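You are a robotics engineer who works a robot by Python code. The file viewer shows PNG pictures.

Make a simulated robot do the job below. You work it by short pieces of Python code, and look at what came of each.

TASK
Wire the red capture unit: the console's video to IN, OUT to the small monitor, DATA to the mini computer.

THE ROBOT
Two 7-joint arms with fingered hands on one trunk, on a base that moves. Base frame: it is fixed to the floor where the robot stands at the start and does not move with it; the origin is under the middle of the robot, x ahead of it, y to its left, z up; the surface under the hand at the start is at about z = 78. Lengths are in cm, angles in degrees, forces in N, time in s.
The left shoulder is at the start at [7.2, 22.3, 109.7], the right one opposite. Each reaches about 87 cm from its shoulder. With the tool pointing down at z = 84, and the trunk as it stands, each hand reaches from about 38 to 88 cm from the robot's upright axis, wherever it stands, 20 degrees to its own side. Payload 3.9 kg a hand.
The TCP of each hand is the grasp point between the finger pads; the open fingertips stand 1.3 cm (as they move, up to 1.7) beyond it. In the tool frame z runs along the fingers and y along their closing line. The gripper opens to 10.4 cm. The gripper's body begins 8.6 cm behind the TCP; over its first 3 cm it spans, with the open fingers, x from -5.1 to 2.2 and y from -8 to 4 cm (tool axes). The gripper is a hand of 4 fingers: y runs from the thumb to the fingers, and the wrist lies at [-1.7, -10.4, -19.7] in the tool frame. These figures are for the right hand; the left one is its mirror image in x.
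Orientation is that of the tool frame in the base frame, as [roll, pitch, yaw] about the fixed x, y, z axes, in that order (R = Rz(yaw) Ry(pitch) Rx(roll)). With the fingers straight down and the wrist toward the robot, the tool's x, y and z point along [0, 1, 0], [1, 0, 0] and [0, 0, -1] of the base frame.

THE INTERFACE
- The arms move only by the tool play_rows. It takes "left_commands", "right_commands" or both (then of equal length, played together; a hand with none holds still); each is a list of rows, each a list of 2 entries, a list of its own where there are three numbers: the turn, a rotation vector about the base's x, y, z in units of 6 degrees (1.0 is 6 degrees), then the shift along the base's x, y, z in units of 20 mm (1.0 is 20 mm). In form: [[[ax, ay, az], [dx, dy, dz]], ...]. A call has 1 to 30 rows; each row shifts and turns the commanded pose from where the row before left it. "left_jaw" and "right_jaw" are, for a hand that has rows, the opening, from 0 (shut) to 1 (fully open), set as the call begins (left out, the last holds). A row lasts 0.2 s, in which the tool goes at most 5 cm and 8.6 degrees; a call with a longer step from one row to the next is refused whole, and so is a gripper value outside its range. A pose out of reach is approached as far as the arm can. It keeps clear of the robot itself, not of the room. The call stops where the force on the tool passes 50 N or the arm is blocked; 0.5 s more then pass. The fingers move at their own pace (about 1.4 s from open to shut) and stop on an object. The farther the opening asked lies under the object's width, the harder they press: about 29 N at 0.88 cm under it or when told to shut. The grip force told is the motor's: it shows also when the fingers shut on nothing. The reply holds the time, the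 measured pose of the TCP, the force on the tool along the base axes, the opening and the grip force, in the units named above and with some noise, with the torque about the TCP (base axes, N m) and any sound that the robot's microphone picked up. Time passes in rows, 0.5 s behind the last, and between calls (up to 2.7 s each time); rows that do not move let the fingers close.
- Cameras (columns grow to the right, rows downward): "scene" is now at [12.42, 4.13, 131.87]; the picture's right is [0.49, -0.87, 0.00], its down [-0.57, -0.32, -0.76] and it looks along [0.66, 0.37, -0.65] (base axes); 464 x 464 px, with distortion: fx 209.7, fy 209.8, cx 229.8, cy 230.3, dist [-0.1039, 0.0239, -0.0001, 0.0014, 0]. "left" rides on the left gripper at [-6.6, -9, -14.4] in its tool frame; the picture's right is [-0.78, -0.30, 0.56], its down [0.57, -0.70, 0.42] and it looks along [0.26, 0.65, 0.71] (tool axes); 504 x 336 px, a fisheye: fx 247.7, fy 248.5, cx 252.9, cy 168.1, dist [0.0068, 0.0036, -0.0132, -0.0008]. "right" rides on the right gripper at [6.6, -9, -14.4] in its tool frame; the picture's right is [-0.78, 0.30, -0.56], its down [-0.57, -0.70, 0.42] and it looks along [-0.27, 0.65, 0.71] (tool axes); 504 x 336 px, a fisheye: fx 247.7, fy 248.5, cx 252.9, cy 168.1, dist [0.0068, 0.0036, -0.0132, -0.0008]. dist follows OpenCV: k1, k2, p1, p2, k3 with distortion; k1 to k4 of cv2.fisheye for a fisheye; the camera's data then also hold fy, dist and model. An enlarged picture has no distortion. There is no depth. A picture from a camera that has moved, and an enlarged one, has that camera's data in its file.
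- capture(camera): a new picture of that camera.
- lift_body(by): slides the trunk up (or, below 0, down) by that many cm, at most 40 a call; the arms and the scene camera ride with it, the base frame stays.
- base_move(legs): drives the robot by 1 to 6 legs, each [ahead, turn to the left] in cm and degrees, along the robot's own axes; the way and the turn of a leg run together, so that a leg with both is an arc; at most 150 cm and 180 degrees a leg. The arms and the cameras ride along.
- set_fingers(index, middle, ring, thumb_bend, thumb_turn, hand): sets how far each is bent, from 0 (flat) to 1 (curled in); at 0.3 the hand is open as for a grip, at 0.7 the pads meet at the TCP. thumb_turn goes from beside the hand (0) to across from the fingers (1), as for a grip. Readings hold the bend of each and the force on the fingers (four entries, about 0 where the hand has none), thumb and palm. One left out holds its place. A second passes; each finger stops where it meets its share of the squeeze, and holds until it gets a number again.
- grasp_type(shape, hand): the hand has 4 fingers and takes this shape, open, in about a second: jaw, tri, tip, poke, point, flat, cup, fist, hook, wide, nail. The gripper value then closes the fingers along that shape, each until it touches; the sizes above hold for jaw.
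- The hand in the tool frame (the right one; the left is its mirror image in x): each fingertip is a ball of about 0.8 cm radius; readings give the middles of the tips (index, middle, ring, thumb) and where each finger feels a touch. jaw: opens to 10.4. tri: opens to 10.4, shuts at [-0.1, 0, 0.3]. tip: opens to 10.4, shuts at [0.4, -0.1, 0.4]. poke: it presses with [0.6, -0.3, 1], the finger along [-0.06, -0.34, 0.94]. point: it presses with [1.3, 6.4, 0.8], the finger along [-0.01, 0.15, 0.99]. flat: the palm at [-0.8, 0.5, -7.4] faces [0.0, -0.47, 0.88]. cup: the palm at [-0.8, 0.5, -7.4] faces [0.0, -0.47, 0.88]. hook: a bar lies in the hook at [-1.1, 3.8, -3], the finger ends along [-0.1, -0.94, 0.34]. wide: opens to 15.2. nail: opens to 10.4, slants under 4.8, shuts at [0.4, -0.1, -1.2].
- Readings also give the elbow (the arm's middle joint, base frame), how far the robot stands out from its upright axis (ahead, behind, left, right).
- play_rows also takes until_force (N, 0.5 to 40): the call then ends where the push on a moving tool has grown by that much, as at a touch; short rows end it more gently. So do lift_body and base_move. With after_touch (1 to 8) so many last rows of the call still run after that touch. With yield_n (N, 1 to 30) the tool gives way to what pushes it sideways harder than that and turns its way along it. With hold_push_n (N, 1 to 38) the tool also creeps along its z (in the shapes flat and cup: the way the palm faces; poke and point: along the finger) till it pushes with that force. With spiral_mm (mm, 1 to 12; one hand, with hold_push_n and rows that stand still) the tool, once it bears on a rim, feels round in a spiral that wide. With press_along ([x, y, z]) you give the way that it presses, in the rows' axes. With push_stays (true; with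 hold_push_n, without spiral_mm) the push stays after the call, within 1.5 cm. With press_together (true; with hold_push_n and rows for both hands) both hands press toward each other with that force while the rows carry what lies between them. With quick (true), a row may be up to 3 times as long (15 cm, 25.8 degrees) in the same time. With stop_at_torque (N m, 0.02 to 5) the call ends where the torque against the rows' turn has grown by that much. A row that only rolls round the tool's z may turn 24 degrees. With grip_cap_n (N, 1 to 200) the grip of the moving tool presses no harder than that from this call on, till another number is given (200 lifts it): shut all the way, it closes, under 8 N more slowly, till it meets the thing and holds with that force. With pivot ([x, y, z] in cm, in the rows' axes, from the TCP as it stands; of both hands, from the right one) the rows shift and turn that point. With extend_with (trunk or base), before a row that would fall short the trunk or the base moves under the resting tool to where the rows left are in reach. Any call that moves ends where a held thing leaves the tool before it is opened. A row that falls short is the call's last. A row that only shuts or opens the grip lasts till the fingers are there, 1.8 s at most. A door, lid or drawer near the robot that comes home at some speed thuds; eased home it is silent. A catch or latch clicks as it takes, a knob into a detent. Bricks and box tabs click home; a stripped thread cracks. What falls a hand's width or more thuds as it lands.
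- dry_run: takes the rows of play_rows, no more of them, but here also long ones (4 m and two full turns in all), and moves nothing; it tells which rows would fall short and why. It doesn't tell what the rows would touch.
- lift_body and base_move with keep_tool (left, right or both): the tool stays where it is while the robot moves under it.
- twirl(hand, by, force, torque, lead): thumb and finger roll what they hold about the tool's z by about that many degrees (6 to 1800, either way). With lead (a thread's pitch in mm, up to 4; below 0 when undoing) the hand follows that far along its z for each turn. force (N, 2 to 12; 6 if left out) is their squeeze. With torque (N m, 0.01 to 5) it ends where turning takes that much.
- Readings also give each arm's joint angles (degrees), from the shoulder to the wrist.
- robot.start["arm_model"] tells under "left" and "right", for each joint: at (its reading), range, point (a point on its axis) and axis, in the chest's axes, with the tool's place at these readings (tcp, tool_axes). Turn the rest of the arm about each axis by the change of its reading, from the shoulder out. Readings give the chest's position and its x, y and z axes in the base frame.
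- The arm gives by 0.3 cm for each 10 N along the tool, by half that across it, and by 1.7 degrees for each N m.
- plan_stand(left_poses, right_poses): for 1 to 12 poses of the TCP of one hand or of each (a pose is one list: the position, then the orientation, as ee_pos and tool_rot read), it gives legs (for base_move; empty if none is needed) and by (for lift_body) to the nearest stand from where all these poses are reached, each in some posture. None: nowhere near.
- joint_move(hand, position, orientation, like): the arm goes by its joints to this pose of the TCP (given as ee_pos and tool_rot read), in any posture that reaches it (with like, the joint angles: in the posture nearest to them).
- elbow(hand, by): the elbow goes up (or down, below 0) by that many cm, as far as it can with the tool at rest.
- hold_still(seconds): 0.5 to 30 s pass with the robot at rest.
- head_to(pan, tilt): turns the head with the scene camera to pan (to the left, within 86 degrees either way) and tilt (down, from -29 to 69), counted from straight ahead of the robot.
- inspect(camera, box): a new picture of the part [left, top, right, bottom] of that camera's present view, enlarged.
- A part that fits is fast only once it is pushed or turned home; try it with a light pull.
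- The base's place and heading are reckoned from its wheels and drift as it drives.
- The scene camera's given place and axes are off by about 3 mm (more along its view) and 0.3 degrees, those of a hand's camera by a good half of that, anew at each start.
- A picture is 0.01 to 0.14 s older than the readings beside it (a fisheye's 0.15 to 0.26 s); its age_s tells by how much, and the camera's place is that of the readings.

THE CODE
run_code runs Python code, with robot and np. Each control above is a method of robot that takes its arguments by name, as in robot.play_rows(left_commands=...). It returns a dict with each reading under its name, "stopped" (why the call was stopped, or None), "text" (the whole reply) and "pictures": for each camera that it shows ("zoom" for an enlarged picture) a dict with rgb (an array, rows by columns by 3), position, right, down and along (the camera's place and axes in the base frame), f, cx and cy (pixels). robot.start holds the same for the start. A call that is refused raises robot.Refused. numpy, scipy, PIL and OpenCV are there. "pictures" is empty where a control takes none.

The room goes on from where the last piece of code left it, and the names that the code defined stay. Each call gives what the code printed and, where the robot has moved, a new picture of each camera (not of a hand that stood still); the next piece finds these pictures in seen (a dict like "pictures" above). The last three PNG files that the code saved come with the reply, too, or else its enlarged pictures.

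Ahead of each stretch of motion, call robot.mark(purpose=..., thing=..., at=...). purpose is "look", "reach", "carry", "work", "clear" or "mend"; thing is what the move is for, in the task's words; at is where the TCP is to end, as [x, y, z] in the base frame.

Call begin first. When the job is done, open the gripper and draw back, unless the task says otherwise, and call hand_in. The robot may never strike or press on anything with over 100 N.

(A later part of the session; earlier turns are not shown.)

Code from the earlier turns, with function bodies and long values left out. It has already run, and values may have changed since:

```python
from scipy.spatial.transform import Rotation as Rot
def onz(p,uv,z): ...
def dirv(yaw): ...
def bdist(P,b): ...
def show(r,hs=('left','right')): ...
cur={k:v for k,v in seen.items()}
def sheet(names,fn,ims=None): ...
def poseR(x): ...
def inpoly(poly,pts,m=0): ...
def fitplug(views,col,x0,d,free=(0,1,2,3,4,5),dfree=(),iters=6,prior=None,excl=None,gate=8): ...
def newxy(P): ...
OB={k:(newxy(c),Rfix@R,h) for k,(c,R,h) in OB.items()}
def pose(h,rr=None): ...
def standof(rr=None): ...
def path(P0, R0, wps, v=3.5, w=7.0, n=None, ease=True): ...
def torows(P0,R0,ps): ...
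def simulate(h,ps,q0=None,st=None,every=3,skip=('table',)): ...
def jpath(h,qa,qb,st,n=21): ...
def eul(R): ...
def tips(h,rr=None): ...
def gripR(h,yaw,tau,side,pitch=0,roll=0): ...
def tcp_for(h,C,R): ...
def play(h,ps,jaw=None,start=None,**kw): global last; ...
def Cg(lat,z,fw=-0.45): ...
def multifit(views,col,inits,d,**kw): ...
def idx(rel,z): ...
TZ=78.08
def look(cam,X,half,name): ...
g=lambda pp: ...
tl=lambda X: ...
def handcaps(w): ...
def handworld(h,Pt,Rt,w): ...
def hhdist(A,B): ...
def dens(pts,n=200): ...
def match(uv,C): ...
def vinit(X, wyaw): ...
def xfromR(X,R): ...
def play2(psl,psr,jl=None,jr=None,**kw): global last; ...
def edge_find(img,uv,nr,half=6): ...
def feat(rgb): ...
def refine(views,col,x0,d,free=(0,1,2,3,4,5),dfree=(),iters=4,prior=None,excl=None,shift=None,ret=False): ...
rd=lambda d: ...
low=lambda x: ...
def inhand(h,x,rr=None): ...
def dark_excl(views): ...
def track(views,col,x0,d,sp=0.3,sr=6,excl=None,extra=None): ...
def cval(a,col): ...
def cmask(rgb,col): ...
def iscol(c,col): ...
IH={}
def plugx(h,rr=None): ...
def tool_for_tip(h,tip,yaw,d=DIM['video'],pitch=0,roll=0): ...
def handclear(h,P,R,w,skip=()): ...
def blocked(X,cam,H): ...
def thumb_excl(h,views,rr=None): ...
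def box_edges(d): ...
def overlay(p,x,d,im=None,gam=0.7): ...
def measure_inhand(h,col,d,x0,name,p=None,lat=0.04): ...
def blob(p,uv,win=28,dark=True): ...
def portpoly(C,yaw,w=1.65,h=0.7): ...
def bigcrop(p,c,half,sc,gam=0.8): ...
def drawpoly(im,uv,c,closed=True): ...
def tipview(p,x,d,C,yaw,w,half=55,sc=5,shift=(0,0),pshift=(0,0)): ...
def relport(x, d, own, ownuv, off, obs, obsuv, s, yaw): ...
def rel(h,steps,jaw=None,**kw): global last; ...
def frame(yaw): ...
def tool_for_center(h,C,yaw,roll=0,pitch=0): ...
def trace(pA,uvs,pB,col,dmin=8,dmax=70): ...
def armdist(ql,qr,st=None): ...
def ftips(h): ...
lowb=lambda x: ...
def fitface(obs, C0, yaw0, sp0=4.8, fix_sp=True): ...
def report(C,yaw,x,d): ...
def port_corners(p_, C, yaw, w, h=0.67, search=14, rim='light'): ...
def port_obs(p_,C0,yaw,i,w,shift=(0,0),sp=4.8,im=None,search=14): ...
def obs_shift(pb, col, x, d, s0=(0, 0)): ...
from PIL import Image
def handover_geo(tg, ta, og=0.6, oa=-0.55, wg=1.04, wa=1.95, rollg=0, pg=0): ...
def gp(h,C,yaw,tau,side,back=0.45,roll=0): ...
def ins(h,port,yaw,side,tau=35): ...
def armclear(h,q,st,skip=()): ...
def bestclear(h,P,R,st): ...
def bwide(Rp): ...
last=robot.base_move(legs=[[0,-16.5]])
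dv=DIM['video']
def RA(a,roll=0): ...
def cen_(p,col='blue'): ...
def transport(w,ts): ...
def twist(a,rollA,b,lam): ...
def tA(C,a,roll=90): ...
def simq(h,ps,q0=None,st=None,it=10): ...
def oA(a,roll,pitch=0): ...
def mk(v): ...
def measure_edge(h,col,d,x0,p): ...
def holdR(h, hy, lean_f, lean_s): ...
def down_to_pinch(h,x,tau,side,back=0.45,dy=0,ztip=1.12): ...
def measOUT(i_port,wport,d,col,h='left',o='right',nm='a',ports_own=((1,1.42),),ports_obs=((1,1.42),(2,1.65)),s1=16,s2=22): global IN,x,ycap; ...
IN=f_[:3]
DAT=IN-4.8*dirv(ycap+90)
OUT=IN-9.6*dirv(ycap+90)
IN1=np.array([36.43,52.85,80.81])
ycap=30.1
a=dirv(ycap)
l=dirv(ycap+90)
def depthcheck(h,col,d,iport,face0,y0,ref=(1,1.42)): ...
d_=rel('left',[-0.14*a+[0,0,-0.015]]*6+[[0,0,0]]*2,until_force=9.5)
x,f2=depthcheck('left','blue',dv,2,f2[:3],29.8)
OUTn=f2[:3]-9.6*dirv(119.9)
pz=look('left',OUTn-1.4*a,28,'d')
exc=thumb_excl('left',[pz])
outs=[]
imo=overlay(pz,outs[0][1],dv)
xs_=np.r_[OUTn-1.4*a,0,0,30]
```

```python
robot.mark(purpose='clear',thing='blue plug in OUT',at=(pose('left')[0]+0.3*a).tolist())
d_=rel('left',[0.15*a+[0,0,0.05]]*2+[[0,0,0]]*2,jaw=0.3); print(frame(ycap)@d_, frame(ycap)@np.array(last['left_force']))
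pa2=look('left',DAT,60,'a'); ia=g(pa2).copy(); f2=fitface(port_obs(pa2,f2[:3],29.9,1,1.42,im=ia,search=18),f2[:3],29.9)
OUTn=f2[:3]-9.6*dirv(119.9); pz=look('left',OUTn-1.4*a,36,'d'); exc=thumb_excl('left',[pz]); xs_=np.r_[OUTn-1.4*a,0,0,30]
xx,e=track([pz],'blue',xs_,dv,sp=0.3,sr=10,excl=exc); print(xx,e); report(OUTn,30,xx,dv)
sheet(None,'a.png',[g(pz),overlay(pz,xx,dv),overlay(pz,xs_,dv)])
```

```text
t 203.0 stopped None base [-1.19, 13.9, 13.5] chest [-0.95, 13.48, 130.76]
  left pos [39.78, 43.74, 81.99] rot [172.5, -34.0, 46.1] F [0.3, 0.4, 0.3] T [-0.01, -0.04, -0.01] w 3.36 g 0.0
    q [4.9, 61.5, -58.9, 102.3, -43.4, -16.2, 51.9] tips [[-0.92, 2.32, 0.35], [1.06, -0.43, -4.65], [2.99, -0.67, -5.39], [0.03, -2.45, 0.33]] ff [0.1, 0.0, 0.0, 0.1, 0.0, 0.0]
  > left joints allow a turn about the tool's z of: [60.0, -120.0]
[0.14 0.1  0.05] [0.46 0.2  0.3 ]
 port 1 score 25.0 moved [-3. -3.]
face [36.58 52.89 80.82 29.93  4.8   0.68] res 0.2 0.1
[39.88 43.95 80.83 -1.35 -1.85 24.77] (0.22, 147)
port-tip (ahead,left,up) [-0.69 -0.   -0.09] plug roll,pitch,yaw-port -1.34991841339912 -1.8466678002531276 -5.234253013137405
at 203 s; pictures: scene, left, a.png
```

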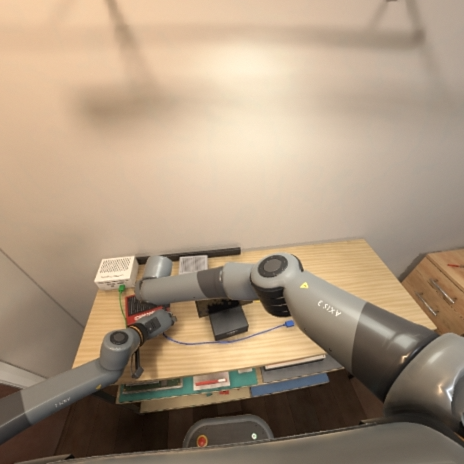

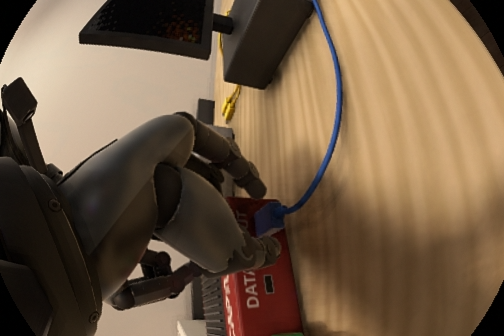

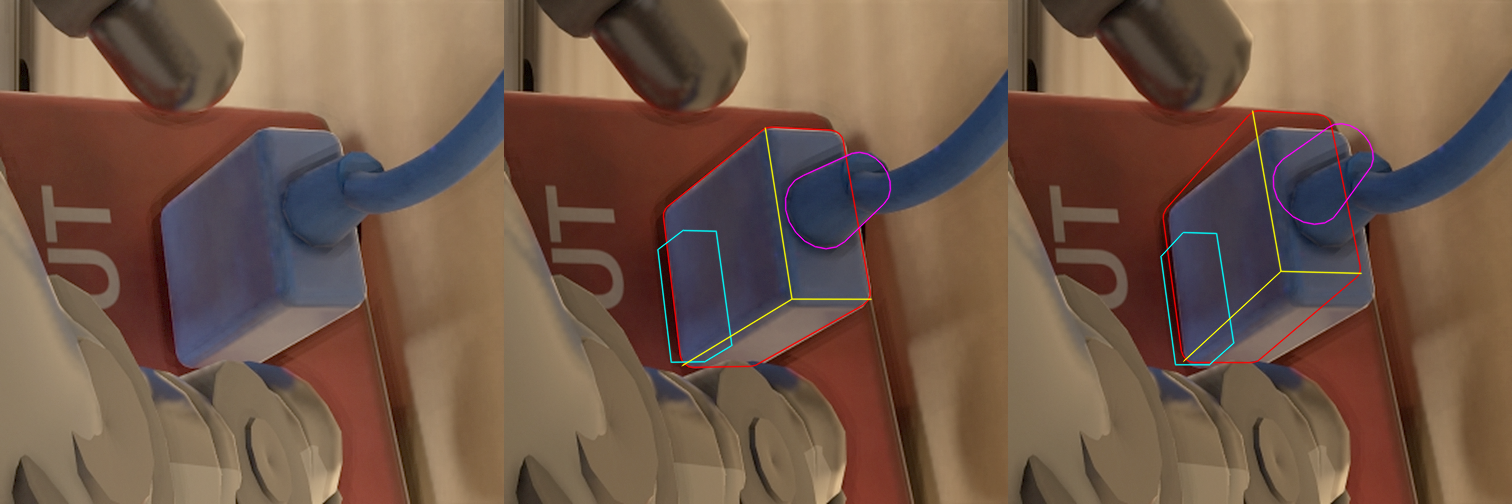

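```python
cur.update(seen)
P0,R0=pose('left'); f=np.array(last['left_fingertips']); R=gripR('left',29.5,35,1); C=xx[:3]-0.4*dirv(xx[5])-0.05*l
P=C-R@((f[0]+f[3])/2); print(frame(30)@(P-P0),Rot.from_matrix(R@R0.T).as_rotvec(degrees=True))
Q_,r_,N_=handworld('left',P+0.3*a,R,1.95); dd_=bdist(Q_,OB['cap'])-r_; print(sorted([(round(float(z),1),n) for z,n in zip(dd_,N_)])[:10])
robot.mark(purpose='mend',thing='blue plug in OUT: pinch again and press home',at=P.tolist())
play('left',path(P0,R0,[(P,R)],n=2))
pz=look('left',OUTn-1.4*a,42,'d'); exc=thumb_excl('left',[pz]); x2,e=track([pz],'blue',xx,dv,sp=0.3,sr=10,excl=exc); print(x2,e)
print([poseR(x2).T@(t_-x2[:3]) for t_ in tips('left')]); sheet(None,'a.png',[overlay(pz,x2,dv)])
```

```text
[-0.03  0.15 -0.62] [-1.32 -1.11 -2.65]
[(0.8, 'th3'), (0.9, 'idx3'), (1.1, 'idx3'), (1.2, 'th3'), (1.3, 'idx3'), (1.5, 'idx3'), (1.5, 'th3'), (1.6, 'mid2'), (1.6, 'mid2'), (1.7, 'idx2')]
t 203.9 stopped None base [-1.19, 13.9, 13.5] chest [-0.95, 13.48, 130.76]
  left pos [39.53, 43.86, 81.47] rot [170.6, -34.1, 44.3] F [0.0, -0.4, 0.2] T [0.01, 0.04, 0.01] w 3.36 g 0.1
    q [-0.7, 58.0, -51.2, 99.0, -50.5, -8.3, 53.1] tips [[-0.92, 2.32, 0.35], [1.06, -0.43, -4.65], [2.99, -0.67, -5.39], [0.03, -2.45, 0.33]] ff [0.1, 0.0, 0.0, 0.1, 0.0, 0.0]
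  > left joints allow a turn about the tool's z of: [60.0, -40.0]
[ 42.27  43.92  79.69  -3.64 -12.71  22.55] (0.74, 125)
[array([-2.07, -1.58,  1.7 ]), array([-2.69,  3.23,  2.05])]
at 204 s; pictures: scene, left, a.png
```

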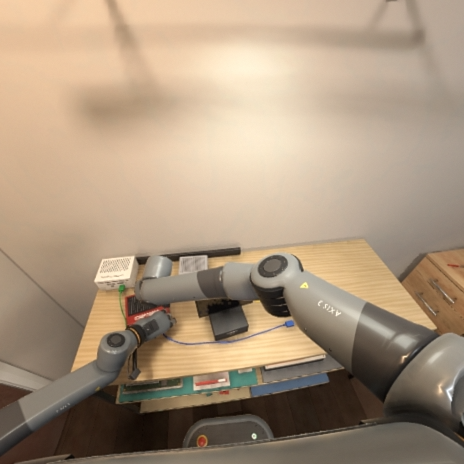

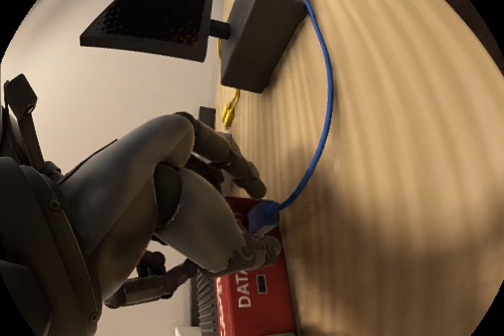

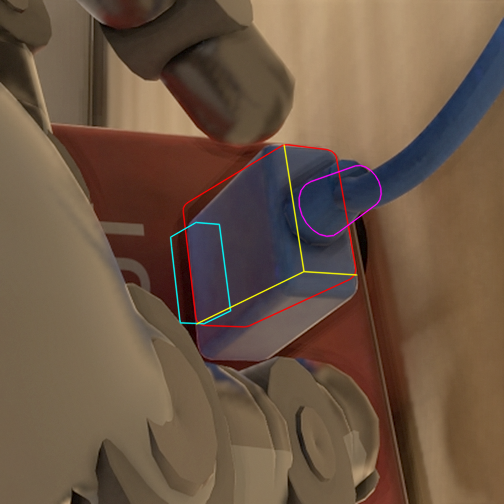

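```python
cur.update(seen)
pr=lambda x_:np.r_[(x_[:3]-xx[:3])/0.15,(x_[3:]-xx[3:])/3]
x2,_,e=refine([pz],'blue',xx,dv,prior=pr,excl=exc); print(x2,e); tp=[poseR(x2).T@(t_-x2[:3]) for t_ in tips('left')]; print(tp)
im0=overlay(pz,x2,dv)
if abs(tp[0][2])<0.35 and abs(tp[1][2])<0.35 and abs(tp[0][1]+tp[1][1])<0.6:
    rel('left',[[0,0,0]]*5,jaw=0,grip_cap_n=18); print(frame(ycap)@np.array(last['left_force']),last['left_touch'])
    d_=rel('left',[0.15*a]*8,until_force=12); print(frame(ycap)@d_, frame(ycap)@np.array(last['left_force']))
    IH['left']=inhand('left',np.r_[OUTn-1.4*a,0,0,30])
    x,f2=depthcheck('left','blue',dv,2,f2[:3],29.9)
Image.fromarray(im0).save('b.png')
```

```text
[39.91 43.9  80.7   0.46 -3.14 27.24] (0.23, 72)
[array([-0.4 , -2.33,  0.33]), array([-0.62,  2.53,  0.2 ])]
t 206.0 stopped None base [-1.19, 13.9, 13.5] chest [-0.96, 13.48, 130.76]
  left pos [39.5, 43.86, 81.44] rot [170.5, -34.0, 44.5] F [-0.6, 0.0, 0.1] T [0.01, 0.0, 0.02] w 1.69 g 18.0
    q [-0.9, 57.9, -51.1, 99.0, -50.5, -8.4, 53.1] tips [[-0.84, 1.43, 0.32], [1.11, -0.29, -5.44], [2.96, -0.55, -6.32], [0.07, -1.47, 0.21]] ff [14.8, 0.0, 0.0, 0.1, 15.0, 0.0]
  > left joints allow a turn about the tool's z of: [60.0, -40.0]
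[-0.52  0.3   0.1 ] [[-0.69, 1.02, 0.31], None, None, [0.01, -0.89, 0.14]]
t 208.1 stopped stopped in row 8 (left hand): the force on the tool changed by as much as was asked; the commanded pose now lies on the row's line, as far along as the tool got base [-1.18, 13.91, 13.5] chest [-1.0, 13.43, 130.76]
  left pos [39.97, 43.82, 81.43] rot [170.4, -33.6, 44.4] F [-2.2, -3.2, -0.2] T [0.0, 0.02, 0.03] w 1.77 g 18.1
    q [0.1, 58.1, -51.6, 98.6, -49.6, -7.8, 53.0] tips [[-0.81, 1.4, 0.38], [1.08, -0.2, -5.81], [3.08, -0.5, -6.42], [-0.08, -1.49, 0.23]] ff [17.7, 0.1, 0.0, 0.0, 16.7, 0.1]
  > left joints allow a turn about the tool's z of: [60.0, -40.0]
  > stopped in row 8 (left hand): the force on the tool changed by as much as was asked; the commanded pose now lies on the row's line, as far along as the tool got
[ 0.39 -0.27 -0.01] [-3.51 -1.67 -0.2 ]
 port 1 score 23.7 moved [-3.4  1.6]
face [36.64 52.93 80.86 29.96  4.8   0.68] res 0.2 0.1
  spread [0.   0.   0.   0.01 0.01 0.01] tips in plug [-0.25 -1.58 -0.16] [-0.22  1.39  0.09]
[39.99 43.87 80.96 -2.44 -0.22 29.54] (0.28, 134)
port-tip (ahead,left,up) [-0.69 -0.06 -0.11] plug roll,pitch,yaw-port -2.436014071945726 -0.21931009344119592 -0.36245144449982547
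at 208 s; pictures: scene, left, a.png, b.png
```

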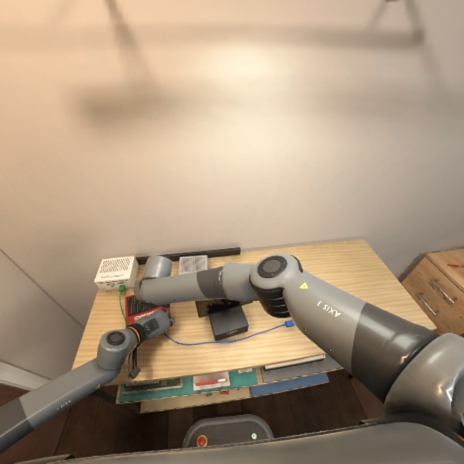

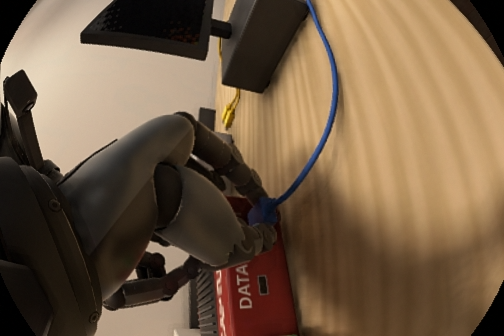

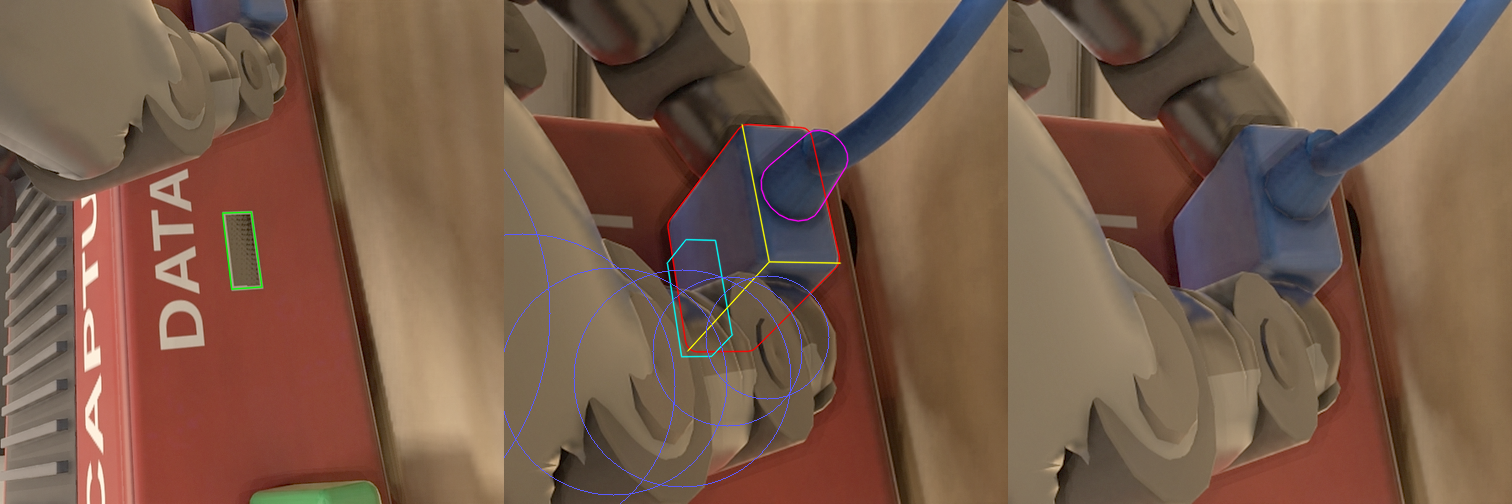

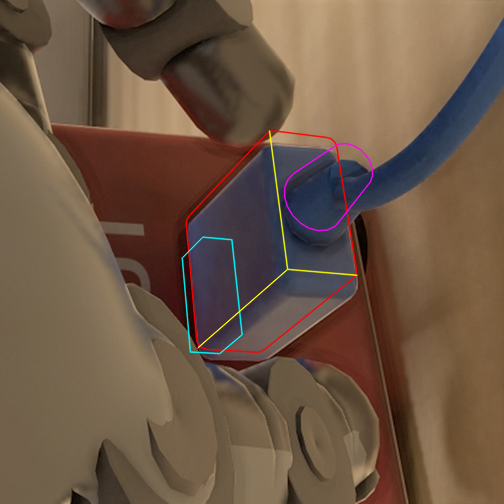

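```python
IH['left']=inhand('left',x)
robot.mark(purpose='work',thing='light pull on the blue plug in OUT',at=(pose('left')[0]-0.3*a).tolist())
d_=rel('left',[-0.155*a+0.02*l]*4+[[0,0,0]]*2); print(frame(ycap)@d_, frame(ycap)@np.array(last['left_force']))
x,f2=depthcheck('left','blue',dv,2,f2[:3],29.9)
```

```text
t 209.8 stopped None base [-1.19, 13.9, 13.5] chest [-0.86, 13.48, 130.85]
  left pos [39.56, 43.82, 81.42] rot [170.2, -33.9, 44.6] F [3.6, -0.6, 0.7] T [-0.03, -0.08, 0.01] w 1.74 g 18.0
    q [-1.7, 57.4, -50.0, 98.9, -50.7, -7.5, 52.6] tips [[-0.81, 1.4, 0.38], [1.08, -0.2, -5.81], [3.08, -0.5, -6.42], [0.1, -1.43, 0.14]] ff [16.6, 0.0, 0.0, 0.0, 14.4, 0.0]
  > left joints allow a turn about the tool's z of: [60.0, -40.0]
[-0.35  0.21 -0.01] [ 2.81 -2.32  0.7 ]
 port 1 score 25.0 moved [ 5.  -3.8]
face [36.59 52.85 80.78 29.78  4.8   0.68] res 0.2 0.1
  spread [0.   0.   0.   0.   0.   0.01] tips in plug [-0.35 -1.54 -0.01] [-0.46  1.43  0.24]
[39.81 43.92 80.89  1.22  0.12 24.97] (0.23, 135)
port-tip (ahead,left,up) [-0.63 -0.06 -0.11] plug roll,pitch,yaw-port 1.2197472542257088 0.11730692733697023 -4.927811876591697
at 210 s; pictures: scene, left, a.png
```

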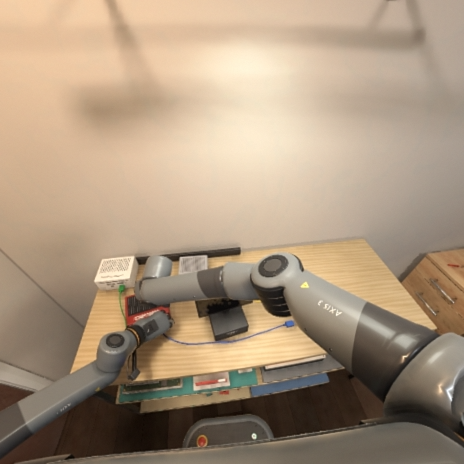

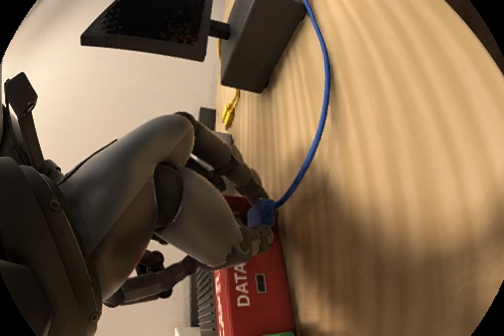

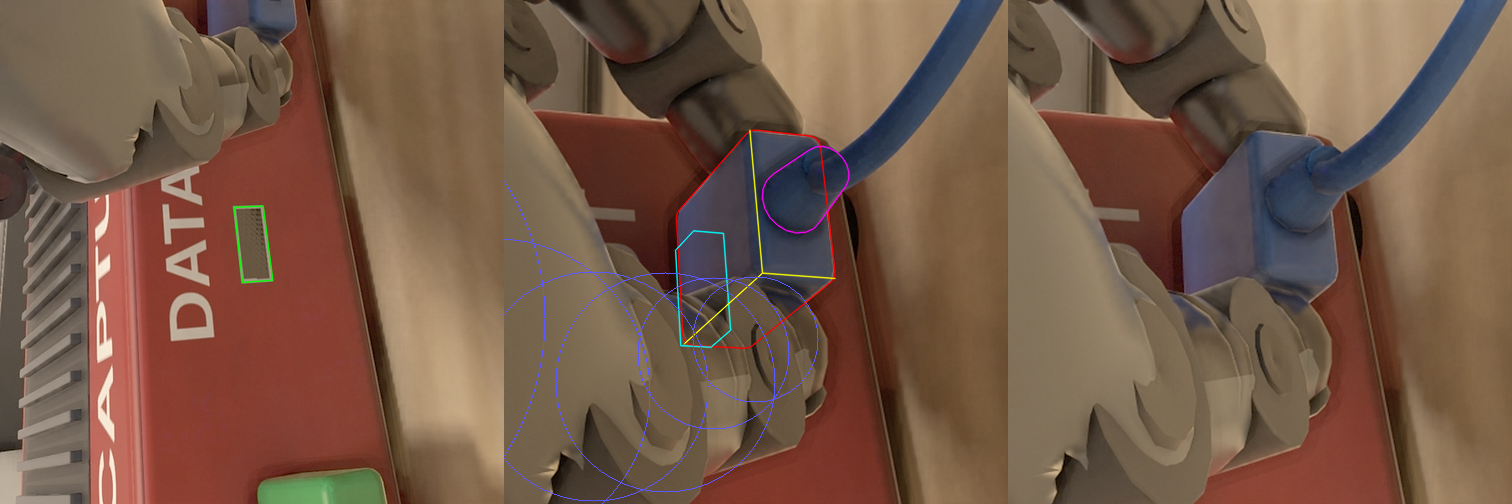

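```python
robot.mark(purpose='clear',thing='blue plug in OUT',at=[33,43,92])
rel('left',[0.2*a-0.1*l,0.15*a-0.08*l]); print(frame(ycap)@np.array(last['left_force']))
rel('left',[[0,0,0]]*2+[[0,0,0.6]-0.2*a,[0,0,1.3]-0.8*a,[0,0,1.6]-1.5*a,[0,0,1.4]-1.8*a,[0,0,0.6]-1.0*a],jaw=0.3)
pR=look('right',(OUT+IN)/2-1.2*a,75,'b'); pL=look('left',(OUT+IN)/2-1.2*a,75,'c'); sheet(None,'a.png',[g(pR),g(pL)])
pR1=look('right',OUT-1.2*a,28,'b'); pR2=look('right',IN-1.2*a,28,'c'); sheet(None,'b.png',[g(pR1),g(pR2)])
```

```text
t 210.5 stopped None base [-1.19, 13.9, 13.6] chest [-1.16, 13.5, 130.78]
  left pos [39.72, 43.83, 81.21] rot [170.5, -33.9, 44.4] F [-1.2, 0.4, 0.1] T [0.0, 0.03, 0.02] w 1.72 g 18.1
    q [-0.7, 57.7, -51.0, 98.7, -50.1, -7.9, 52.6] tips [[-0.81, 1.4, 0.38], [1.08, -0.2, -5.81], [3.08, -0.5, -6.42], [0.0, -1.53, 0.17]] ff [16.1, 0.0, 0.0, 0.1, 16.7, 0.1]
  > left joints allow a turn about the tool's z of: [60.0, -40.0]
[-0.84  0.95  0.1 ]
t 213.2 stopped None base [-1.19, 13.9, 13.5] chest [-1.12, 13.53, 130.78]
  left pos [35.17, 41.21, 86.88] rot [170.3, -33.9, 44.4] F [0.2, 0.7, -0.3] T [0.03, 0.02, -0.01] w 3.32 g 0.1
    q [-3.0, 69.9, -55.6, 116.8, -45.6, -18.5, 52.0] tips [[-0.91, 2.3, 0.35], [1.1, -0.26, -4.63], [2.91, -0.68, -5.42], [-0.01, -2.43, 0.16]] ff [0.0, 0.0, 0.1, 0.0, 0.1, 0.1]
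  > left joints allow a turn about the tool's z of: [70.0, -130.0]
at 213 s; pictures: scene, left, a.png, b.png
```

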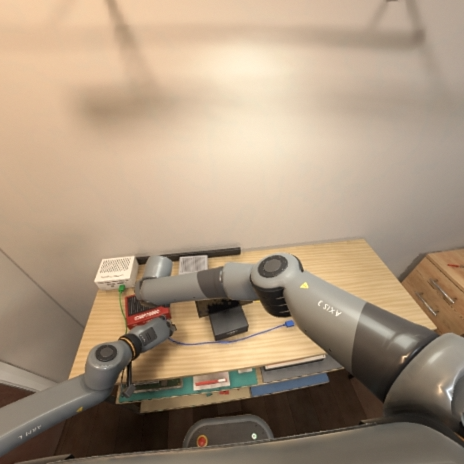

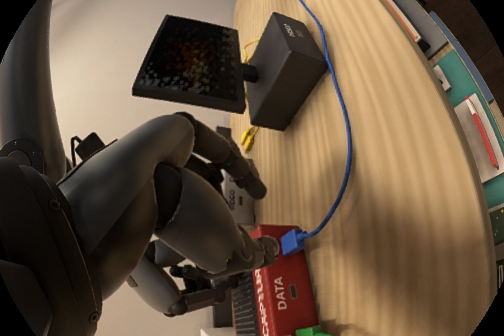

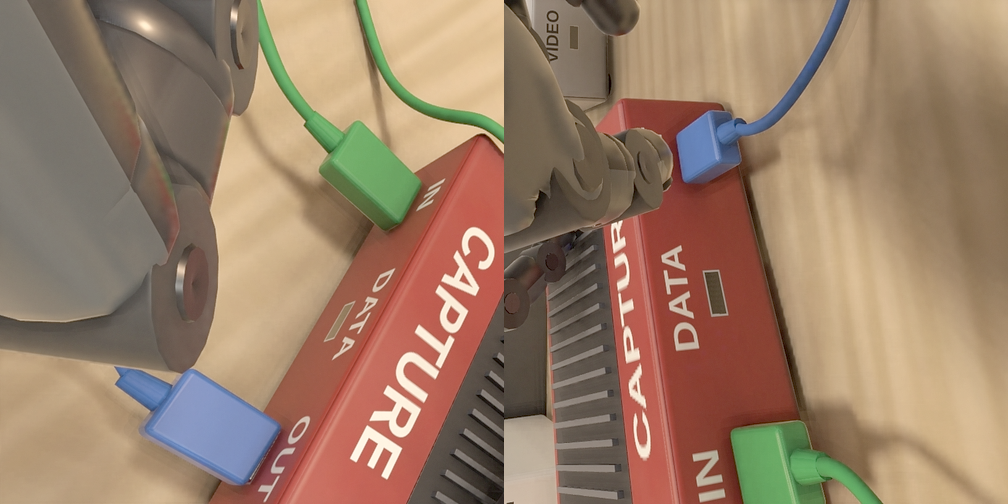

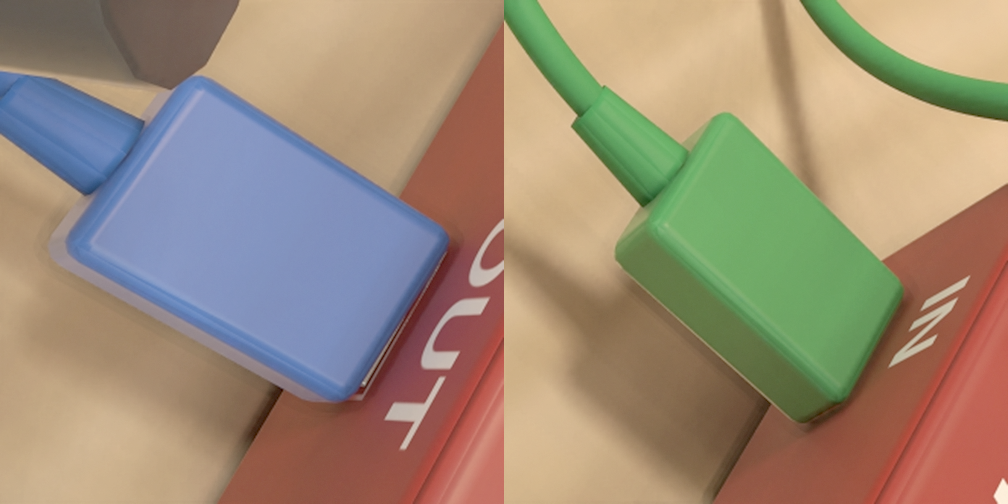

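```python
cur.update(seen)
pLd=look('left',DAT,40,'d'); pRd=look('right',DAT,40,'e'); ia=g(pLd).copy(); ib=g(pRd).copy()
oL=port_obs(pLd,f2[:3],29.9,1,1.42,im=ia,search=22); oR=port_obs(pRd,IN1,30.07,1,1.42,im=ib,search=12)
f3=fitface(oL+oR,f2[:3],30.0)
pL1=look('left',OUT-1.4*a,30,'f'); pL2=look('left',IN-1.4*a,45,'g')
ims=[]
for nm,col,i,views in (('OUT','blue',2,[pR1,pL1]),('IN','green',0,[pR2,pL2])):
    Cp=f3[:3]-i*4.8*dirv(f3[3]+90)
    for vs in (views[:1],views):
        x0=np.r_[Cp-1.5*a,0,0,28]
        ex=lambda xx:np.r_[((xx[:3]+poseR(xx)[:,0]*1.85-Cp)@np.array([dirv(120),[0,0,1]]).T)/0.05]
        xx,e=track(vs,col,x0,dv,sp=0.4,sr=10,extra=ex); print(nm,len(vs),e,end=' '); report(Cp,f3[3],xx,dv)
    ims+=[overlay(v_,xx,dv) for v_ in views]
sheet(None,'a.png',ims[:2]+[ib]); sheet(None,'b.png',ims[2:]+[ia])
```

```text
port 1 score 22.8 moved [10.2  7.4]
 port 1 score 22.9 moved [4.6 9.2]
face [36.59 53.01 80.53 29.96  4.8   0.68] res 0.9 0.4
OUT 1 (0.23, 347) port-tip (ahead,left,up) [-0.78  0.09 -0.23] plug roll,pitch,yaw-port 3.1351344901572737 -0.7999663894126766 -1.8245040267126633
OUT 2 (0.84, 421) port-tip (ahead,left,up) [-0.86 -0.01 -0.02] plug roll,pitch,yaw-port 7.384233217466123 -1.5688663339903133 -1.293862070803268
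IN 1 (0.64, 373) port-tip (ahead,left,up) [-0.88 -0.14  0.1 ] plug roll,pitch,yaw-port 5.198814425960903 1.3074765369916181 1.738740243983738
IN 2 (0.66, 480) port-tip (ahead,left,up) [-0.87 -0.07 -0.01] plug roll,pitch,yaw-port 3.7152735638758925 -0.44438284269808753 0.57449164237768
at 213 s; pictures: a.png, b.png
```

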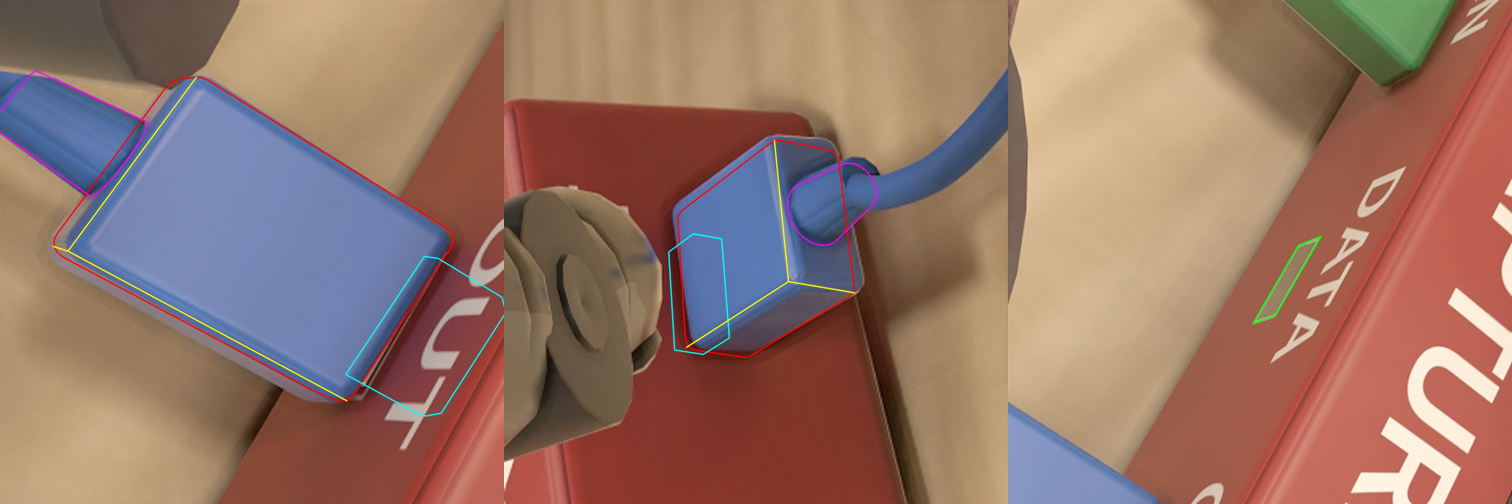

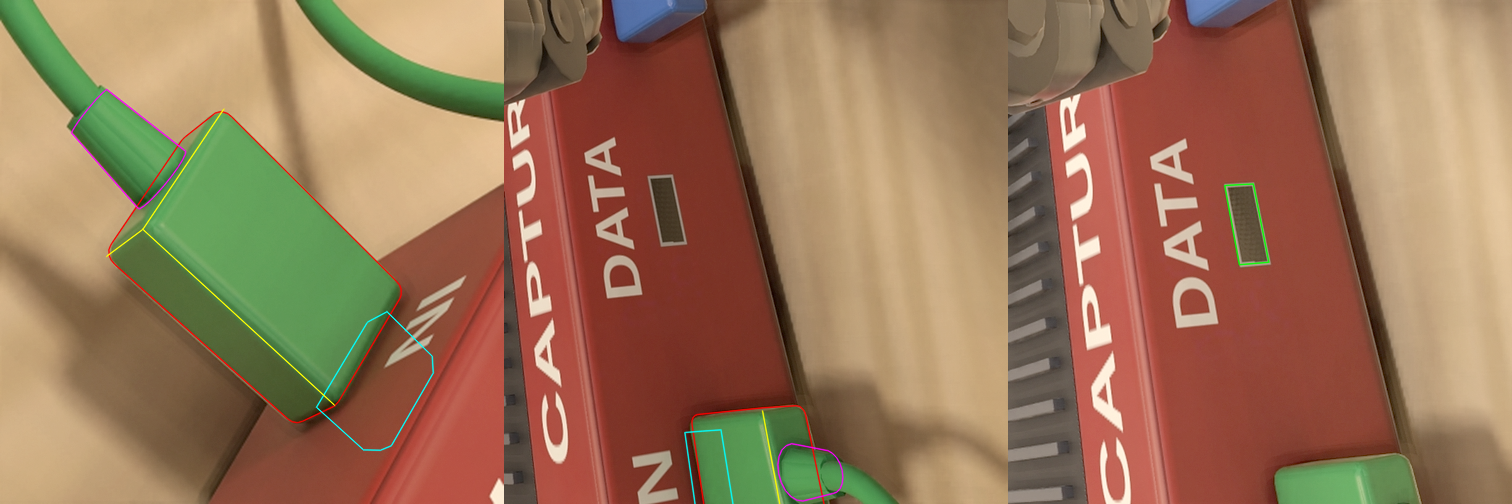

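```python
P0,R0=pose('left'); f=np.array(last['left_fingertips']); R=gripR('left',30,35,1)
Pt=np.array([39.52,43.78,81.42])   # where the hand closed before with no side force, a little to the right
robot.mark(purpose='mend',thing='blue plug in OUT: press it flush',at=Pt.tolist())
play('left',path(P0,R0,[(Pt-1.0*a+[0,0,2.6],R),(Pt,R)],v=2.0))
rel('left',[[0,0,0]]*5,jaw=0,grip_cap_n=20); print(frame(ycap)@np.array(last['left_force']),last['left_touch'])
IH['left']=inhand('left',np.r_[OUTn-1.5*a,0,0,30])
x,f2=depthcheck('left','blue',dv,2,f2[:3],29.9)
```

```text
t 214.9 stopped None base [-1.19, 13.9, 13.5] chest [-1.15, 13.53, 130.78]
  left pos [39.45, 43.95, 81.42] rot [170.8, -33.9, 45.1] F [-0.1, -0.2, -1.2] T [-0.02, -0.01, 0.01] w 3.32 g 0.1
    q [-0.8, 57.9, -51.6, 99.6, -47.9, -9.6, 50.8] tips [[-0.91, 2.3, 0.35], [1.1, -0.26, -4.63], [2.91, -0.68, -5.42], [-0.01, -2.43, 0.16]] ff [0.0, 0.0, 0.0, 0.0, 0.0, 0.1]
  > left joints allow a turn about the tool's z of: [60.0, -40.0]
t 217.1 stopped None base [-1.19, 13.9, 13.5] chest [-1.14, 13.54, 130.78]
  left pos [39.46, 43.91, 81.42] rot [170.7, -33.9, 45.3] F [-1.9, 0.7, 0.3] T [-0.02, -0.03, 0.06] w 1.7 g 20.1
    q [-0.9, 57.7, -51.5, 99.6, -47.9, -9.6, 50.8] tips [[-0.85, 1.41, 0.25], [1.15, -0.28, -5.34], [3.03, -0.71, -6.12], [0.09, -1.52, 0.14]] ff [16.4, 0.1, 0.1, 0.0, 17.2, 0.0]
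  > left joints allow a turn about the tool's z of: [60.0, -40.0]
[-1.29  1.56  0.3 ] [[-0.72, 1.03, 0.34], None, None, [-0.06, -0.82, 0.17]]
 port 1 score 23.8 moved [-4.6  5.8]
face [36.7  53.   80.82 29.98  4.8   0.68] res 0.2 0.1
  spread [0. 0. 0. 0. 0. 0.] tips in plug [-0.6  -1.45  0.02] [-0.61  1.62  0.13]
[39.88 43.98 80.97  2.18 -0.1  26.33] (0.22, 129)
port-tip (ahead,left,up) [-0.55 -0.05 -0.15] plug roll,pitch,yaw-port 2.1769481981423806 -0.09866033768019039 -3.574232458278754
at 217 s; pictures: scene, left, a.png
```

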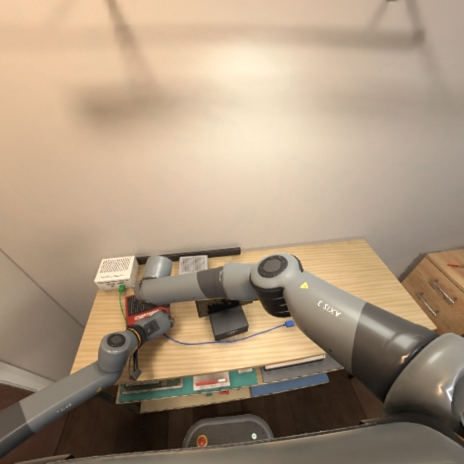

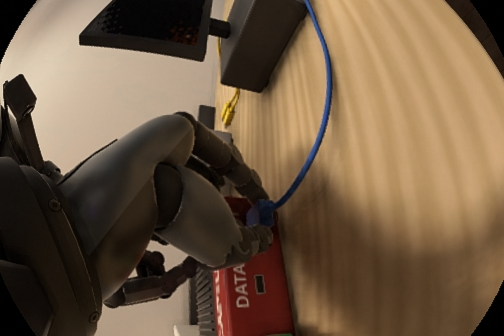

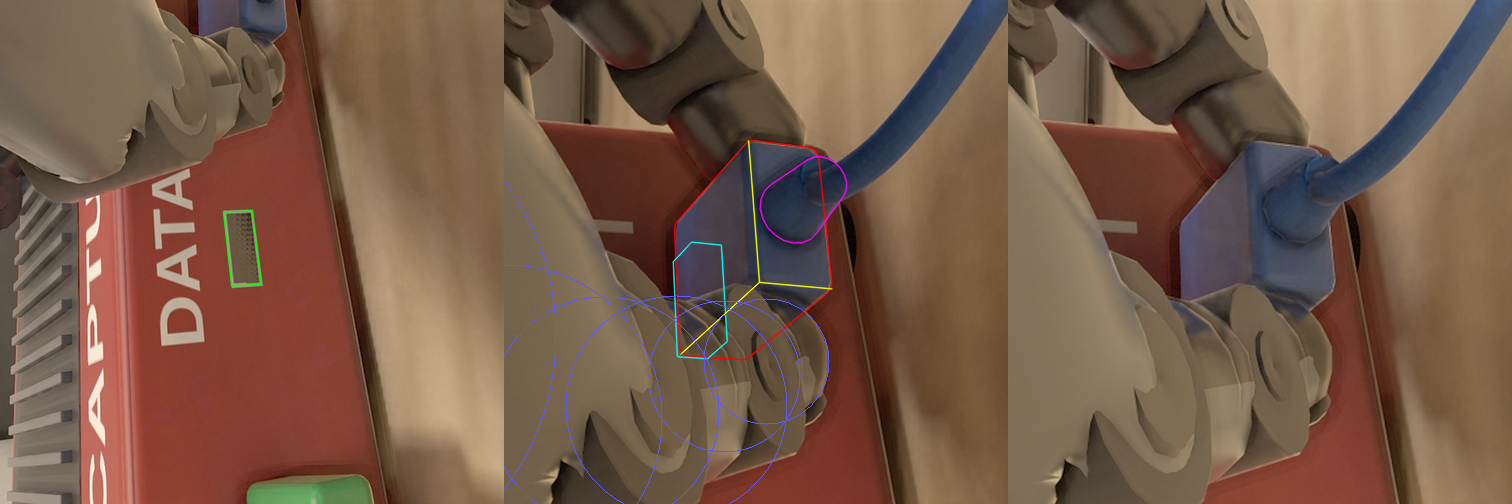

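```python
IH['left']=inhand('left',x)
robot.mark(purpose='work',thing='press the blue plug home in OUT',at=(pose('left')[0]+0.6*a).tolist())
d_=rel('left',[0.18*a]*8+[[0,0,0]]*2,until_force=17); print(frame(ycap)@d_, frame(ycap)@np.array(last['left_force'])); show(last,('right',))
x,f2=depthcheck('left','blue',dv,2,f2[:3],29.9)
```

```text
t 219.5 stopped None base [-1.19, 13.9, 13.5] chest [-1.21, 13.38, 130.73]
  left pos [40.07, 43.8, 81.31] rot [170.6, -33.3, 44.9] F [-15.8, -7.6, 0.1] T [-0.01, 0.1, -0.02] w 1.69 g 19.8
    q [1.0, 58.0, -52.7, 98.6, -46.4, -8.8, 50.9] tips [[-0.82, 1.45, 0.38], [1.15, -0.09, -5.73], [3.02, -0.47, -6.41], [-0.03, -1.47, 0.22]] ff [19.5, 0.0, 0.0, 0.0, 19.8, 0.0]
  > left joints allow a turn about the tool's z of: [60.0, -40.0]
[ 0.47 -0.4  -0.11] [-17.48   1.35   0.1 ]
t 219.5 stopped None base [-1.19, 13.9, 13.5] chest [-1.21, 13.38, 130.73]
  right pos [46.8, 48.1, 85.44] rot [-166.3, 19.7, -158.1] F [3.4, -0.5, 11.5] T [0.09, 0.05, -0.05] w 0.36 g 0.1
    q [72.7, -4.4, -97.0, 53.0, 68.9, -35.0, -18.5] tips [[0.79, 0.93, 0.47], [-1.05, -0.33, -4.63], [-3.01, -0.75, -5.49], [-0.06, -1.11, 0.34]] ff [11.3, 0.0, 0.0, 0.1, 0.0, 0.0]
  > left joints allow a turn about the tool's z of: [60.0, -40.0]
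 port 1 score 23.2 moved [2.8 1. ]
face [36.72 53.03 80.75 29.84  4.8   0.68] res 0.1 0.1
  spread [0.   0.   0.   0.   0.01 0.  ] tips in plug [-0.22 -1.73 -0.14] [-0.15  1.29  0.02]
[40.01 43.92 80.89  0.02 -0.36 30.22] (0.27, 131)
port-tip (ahead,left,up) [-0.61 -0.08 -0.15] plug roll,pitch,yaw-port 0.015577345680397777 -0.35752565857119256 0.3185635783594165
at 220 s; pictures: scene, left, a.png
```

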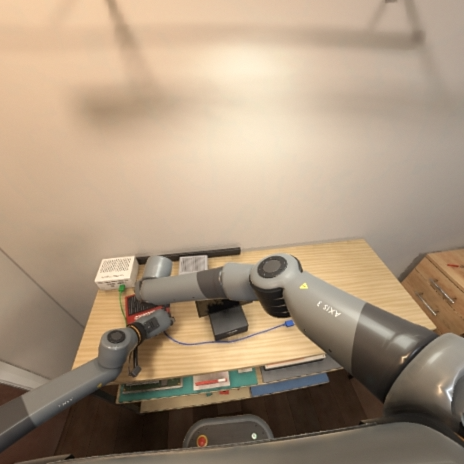

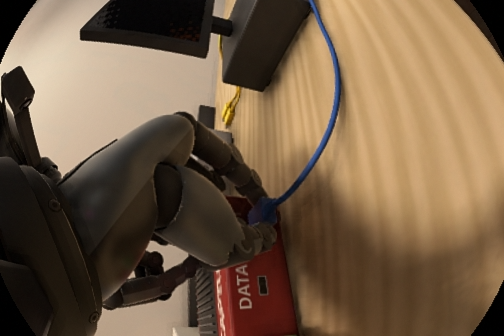

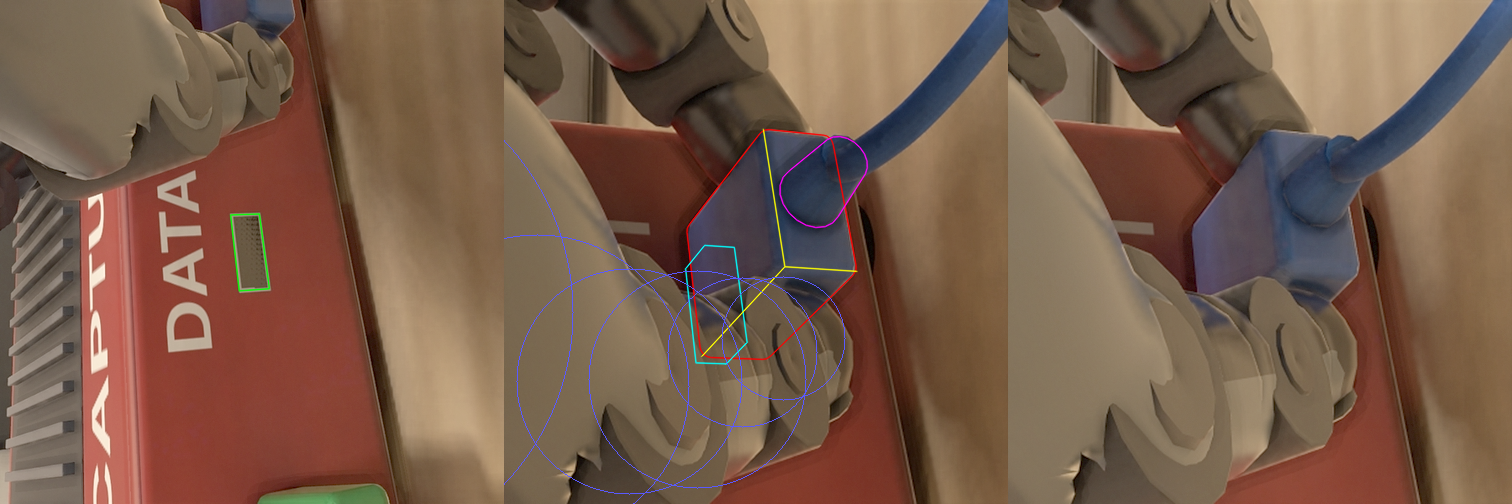

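```python
robot.mark(purpose='clear',thing='blue plug in OUT',at=[34,42,88])
rel('left',[-0.4*a]*3+[-0.05*a]); print(frame(ycap)@np.array(last['left_force']))
rel('left',[[0,0,0],-0.1*a,[0,0,0.6]-0.2*a,[0,0,1.3]-0.8*a,[0,0,1.6]-1.5*a,[0,0,1.4]-1.8*a,[0,0,0.6]-1.0*a],jaw=0.3)
cur.update(seen)
pR1=look('right',OUT-1.2*a,28,'b'); pS=look('scene',(46,0,79),45,'c'); sheet(None,'b.png',[g(pR1),np.array(pS['rgb'])])
```

```text
t 220.6 stopped None base [-1.17, 13.91, 13.5] chest [-0.98, 13.44, 130.73]
  left pos [39.77, 43.82, 81.49] rot [170.4, -33.9, 45.3] F [1.2, -2.7, 0.0] T [-0.04, -0.02, 0.05] w 1.64 g 19.8
    q [-0.6, 57.6, -51.6, 99.3, -47.4, -9.5, 50.4] tips [[-0.82, 1.45, 0.38], [1.15, -0.09, -5.73], [3.02, -0.47, -6.41], [-0.01, -1.46, 0.17]] ff [18.2, 0.0, 0.0, 0.1, 16.2, 0.1]
  > left joints allow a turn about the tool's z of: [60.0, -40.0]
[-0.32 -2.94  0.  ]
t 223.3 stopped None base [-1.19, 13.9, 13.5] chest [-1.02, 13.45, 130.7]
  left pos [35.04, 41.34, 86.82] rot [170.6, -34.0, 45.2] F [0.6, -0.4, 0.6] T [0.02, 0.0, -0.03] w 3.06 g 0.0
    q [-2.7, 70.3, -56.4, 117.3, -45.2, -20.1, 52.2] tips [[-0.96, 2.4, 0.39], [1.09, -0.39, -4.65], [3.01, -0.75, -5.41], [0.01, -2.38, 0.25]] ff [0.0, 0.0, 0.1, 0.0, 0.0, 0.0]
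  > left joints allow a turn about the tool's z of: [70.0, -130.0]
at 223 s; pictures: scene, left, b.png
```

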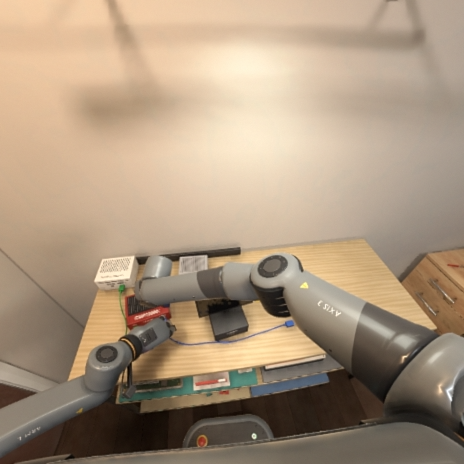

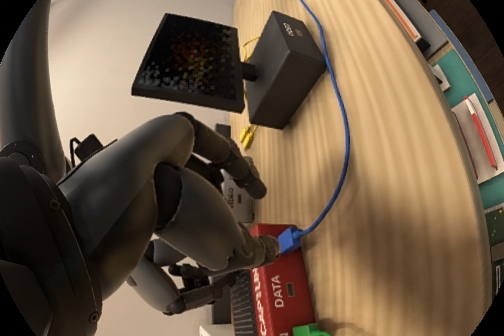

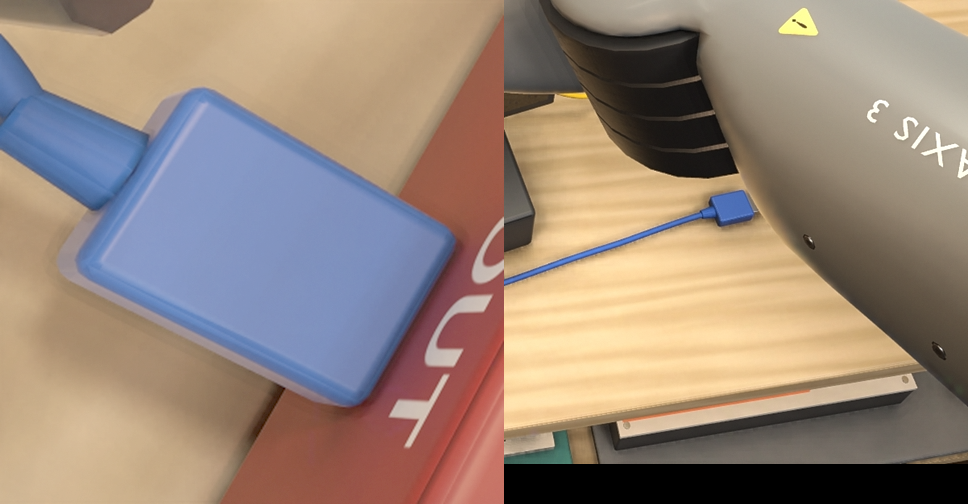

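```python
cur.update(seen)
c=onz(pS,(731-504,208),TZ+0.8); print(c)
pS=look('scene',c,18,'c')
xB,e=multifit([pS],'blue',[np.array([c[0],c[1],TZ+0.52,0,0,y_]) for y_ in (-55,-65,-75)],dv,free=(0,1,5)); print(xB,e)
xB2,_,e=refine([pS],'blue',xB,dv,free=(0,1,3,5)); print(xB2,e)
sheet(None,'a.png',[overlay(pS,xB,dv)])
P0,R0=pose('right'); PB,RB_=gp('right',(xB[0],xB[1],TZ+1.0),xB[5],35,-1)
Rm=gripR('right',-15,25,-1)
for wps in ([(P0+[0,-0.5,5],R0),((47,36,102),None),((47,20,104),Rm),((48,6,100),None),((49.5,-1,90),RB_),(PB+[0,0,3.5],RB_)],
            [(P0+[0,-0.5,5],R0),((48,36,102),None),((50,20,104),gripR('right',5,15,-1)),((52,5,100),gripR('right',-30,20,-1)),((51,-2,90),None),(PB+[0,0,3.5],RB_)]):
    ps=path(P0,R0,wps,v=4.2); mm,ee,j,Q=simq('right',ps); print(len(ps),mm,ee,j,np.round(Q[-1]),min(handclear('right',P,R,3.3,skip=('table','cap'))[0] for P,R in ps),min(armclear('right',q,standof()) for q in Q),min(armdist(last['left_joint angles'],q) for q in Q))
    for k in range(0,len(ps),3): print('  ',np.round(ps[k][0]),np.round(Q[k]).astype(int))
```

```text
[47.06 -0.4  78.88]
[ 47.23  -0.47  78.6    0.     0.   -69.55] (0.73, 125)
[ 47.21  -0.43  78.6   -3.74   0.   -69.77] (0.26, 147)
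21 2.3536755813481136 6.879343832789582e-14 14.049682295506992 [ 37.  55. -97. 111.  -9. -91.  92.] (2.9, 'screen', 'idx3') (7.0, 'screen', 'cam') (2.97, 'palm', 'cam')
   [47. 48. 87.] [ 74  -3 -96  57  68 -37 -17]
   [47. 44. 97.] [ 80  18 -93  88  52 -45  12]
   [ 47.  33. 103.] [ 74  41 -89 117  32 -55  35]
   [ 47.  21. 104.] [ 62  64 -88 136  14 -60  51]
   [ 48.  11. 102.] [ 53  74 -89 142   2 -72  64]
   [49.  3. 97.] [ 46  73 -92 136  -4 -84  76]
   [49. -1. 87.] [ 39  60 -95 117  -7 -91  89]
23 8.597753244101256 9.370074116004354e-14 11.098557149297001 [ 25.  53. -84. 109. -17. -90.  83.] (3.3, 'screen', 'idx3') (7.0, 'screen', 'cam') (2.94, 'palm', 'cam')
   [47. 48. 87.] [ 74  -3 -96  57  69 -37 -17]
   [47. 44. 97.] [ 80  18 -91  86  61 -43   1]
   [ 48.  34. 102.] [ 77  43 -87 112  54 -43  13]
   [ 50.  22. 104.] [ 68  67 -84 128  50 -36  17]
   [ 51.  12. 103.] [ 54  81 -79 135  29 -38  36]
   [ 52.   4. 100.] [ 40  87 -76 135   8 -46  58]
   [51. -2. 92.] [ 29  78 -79 126 -10 -63  73]
   [48. -1. 84.] [ 25  56 -83 112 -16 -87  82]
at 223 s; pictures: a.png
```

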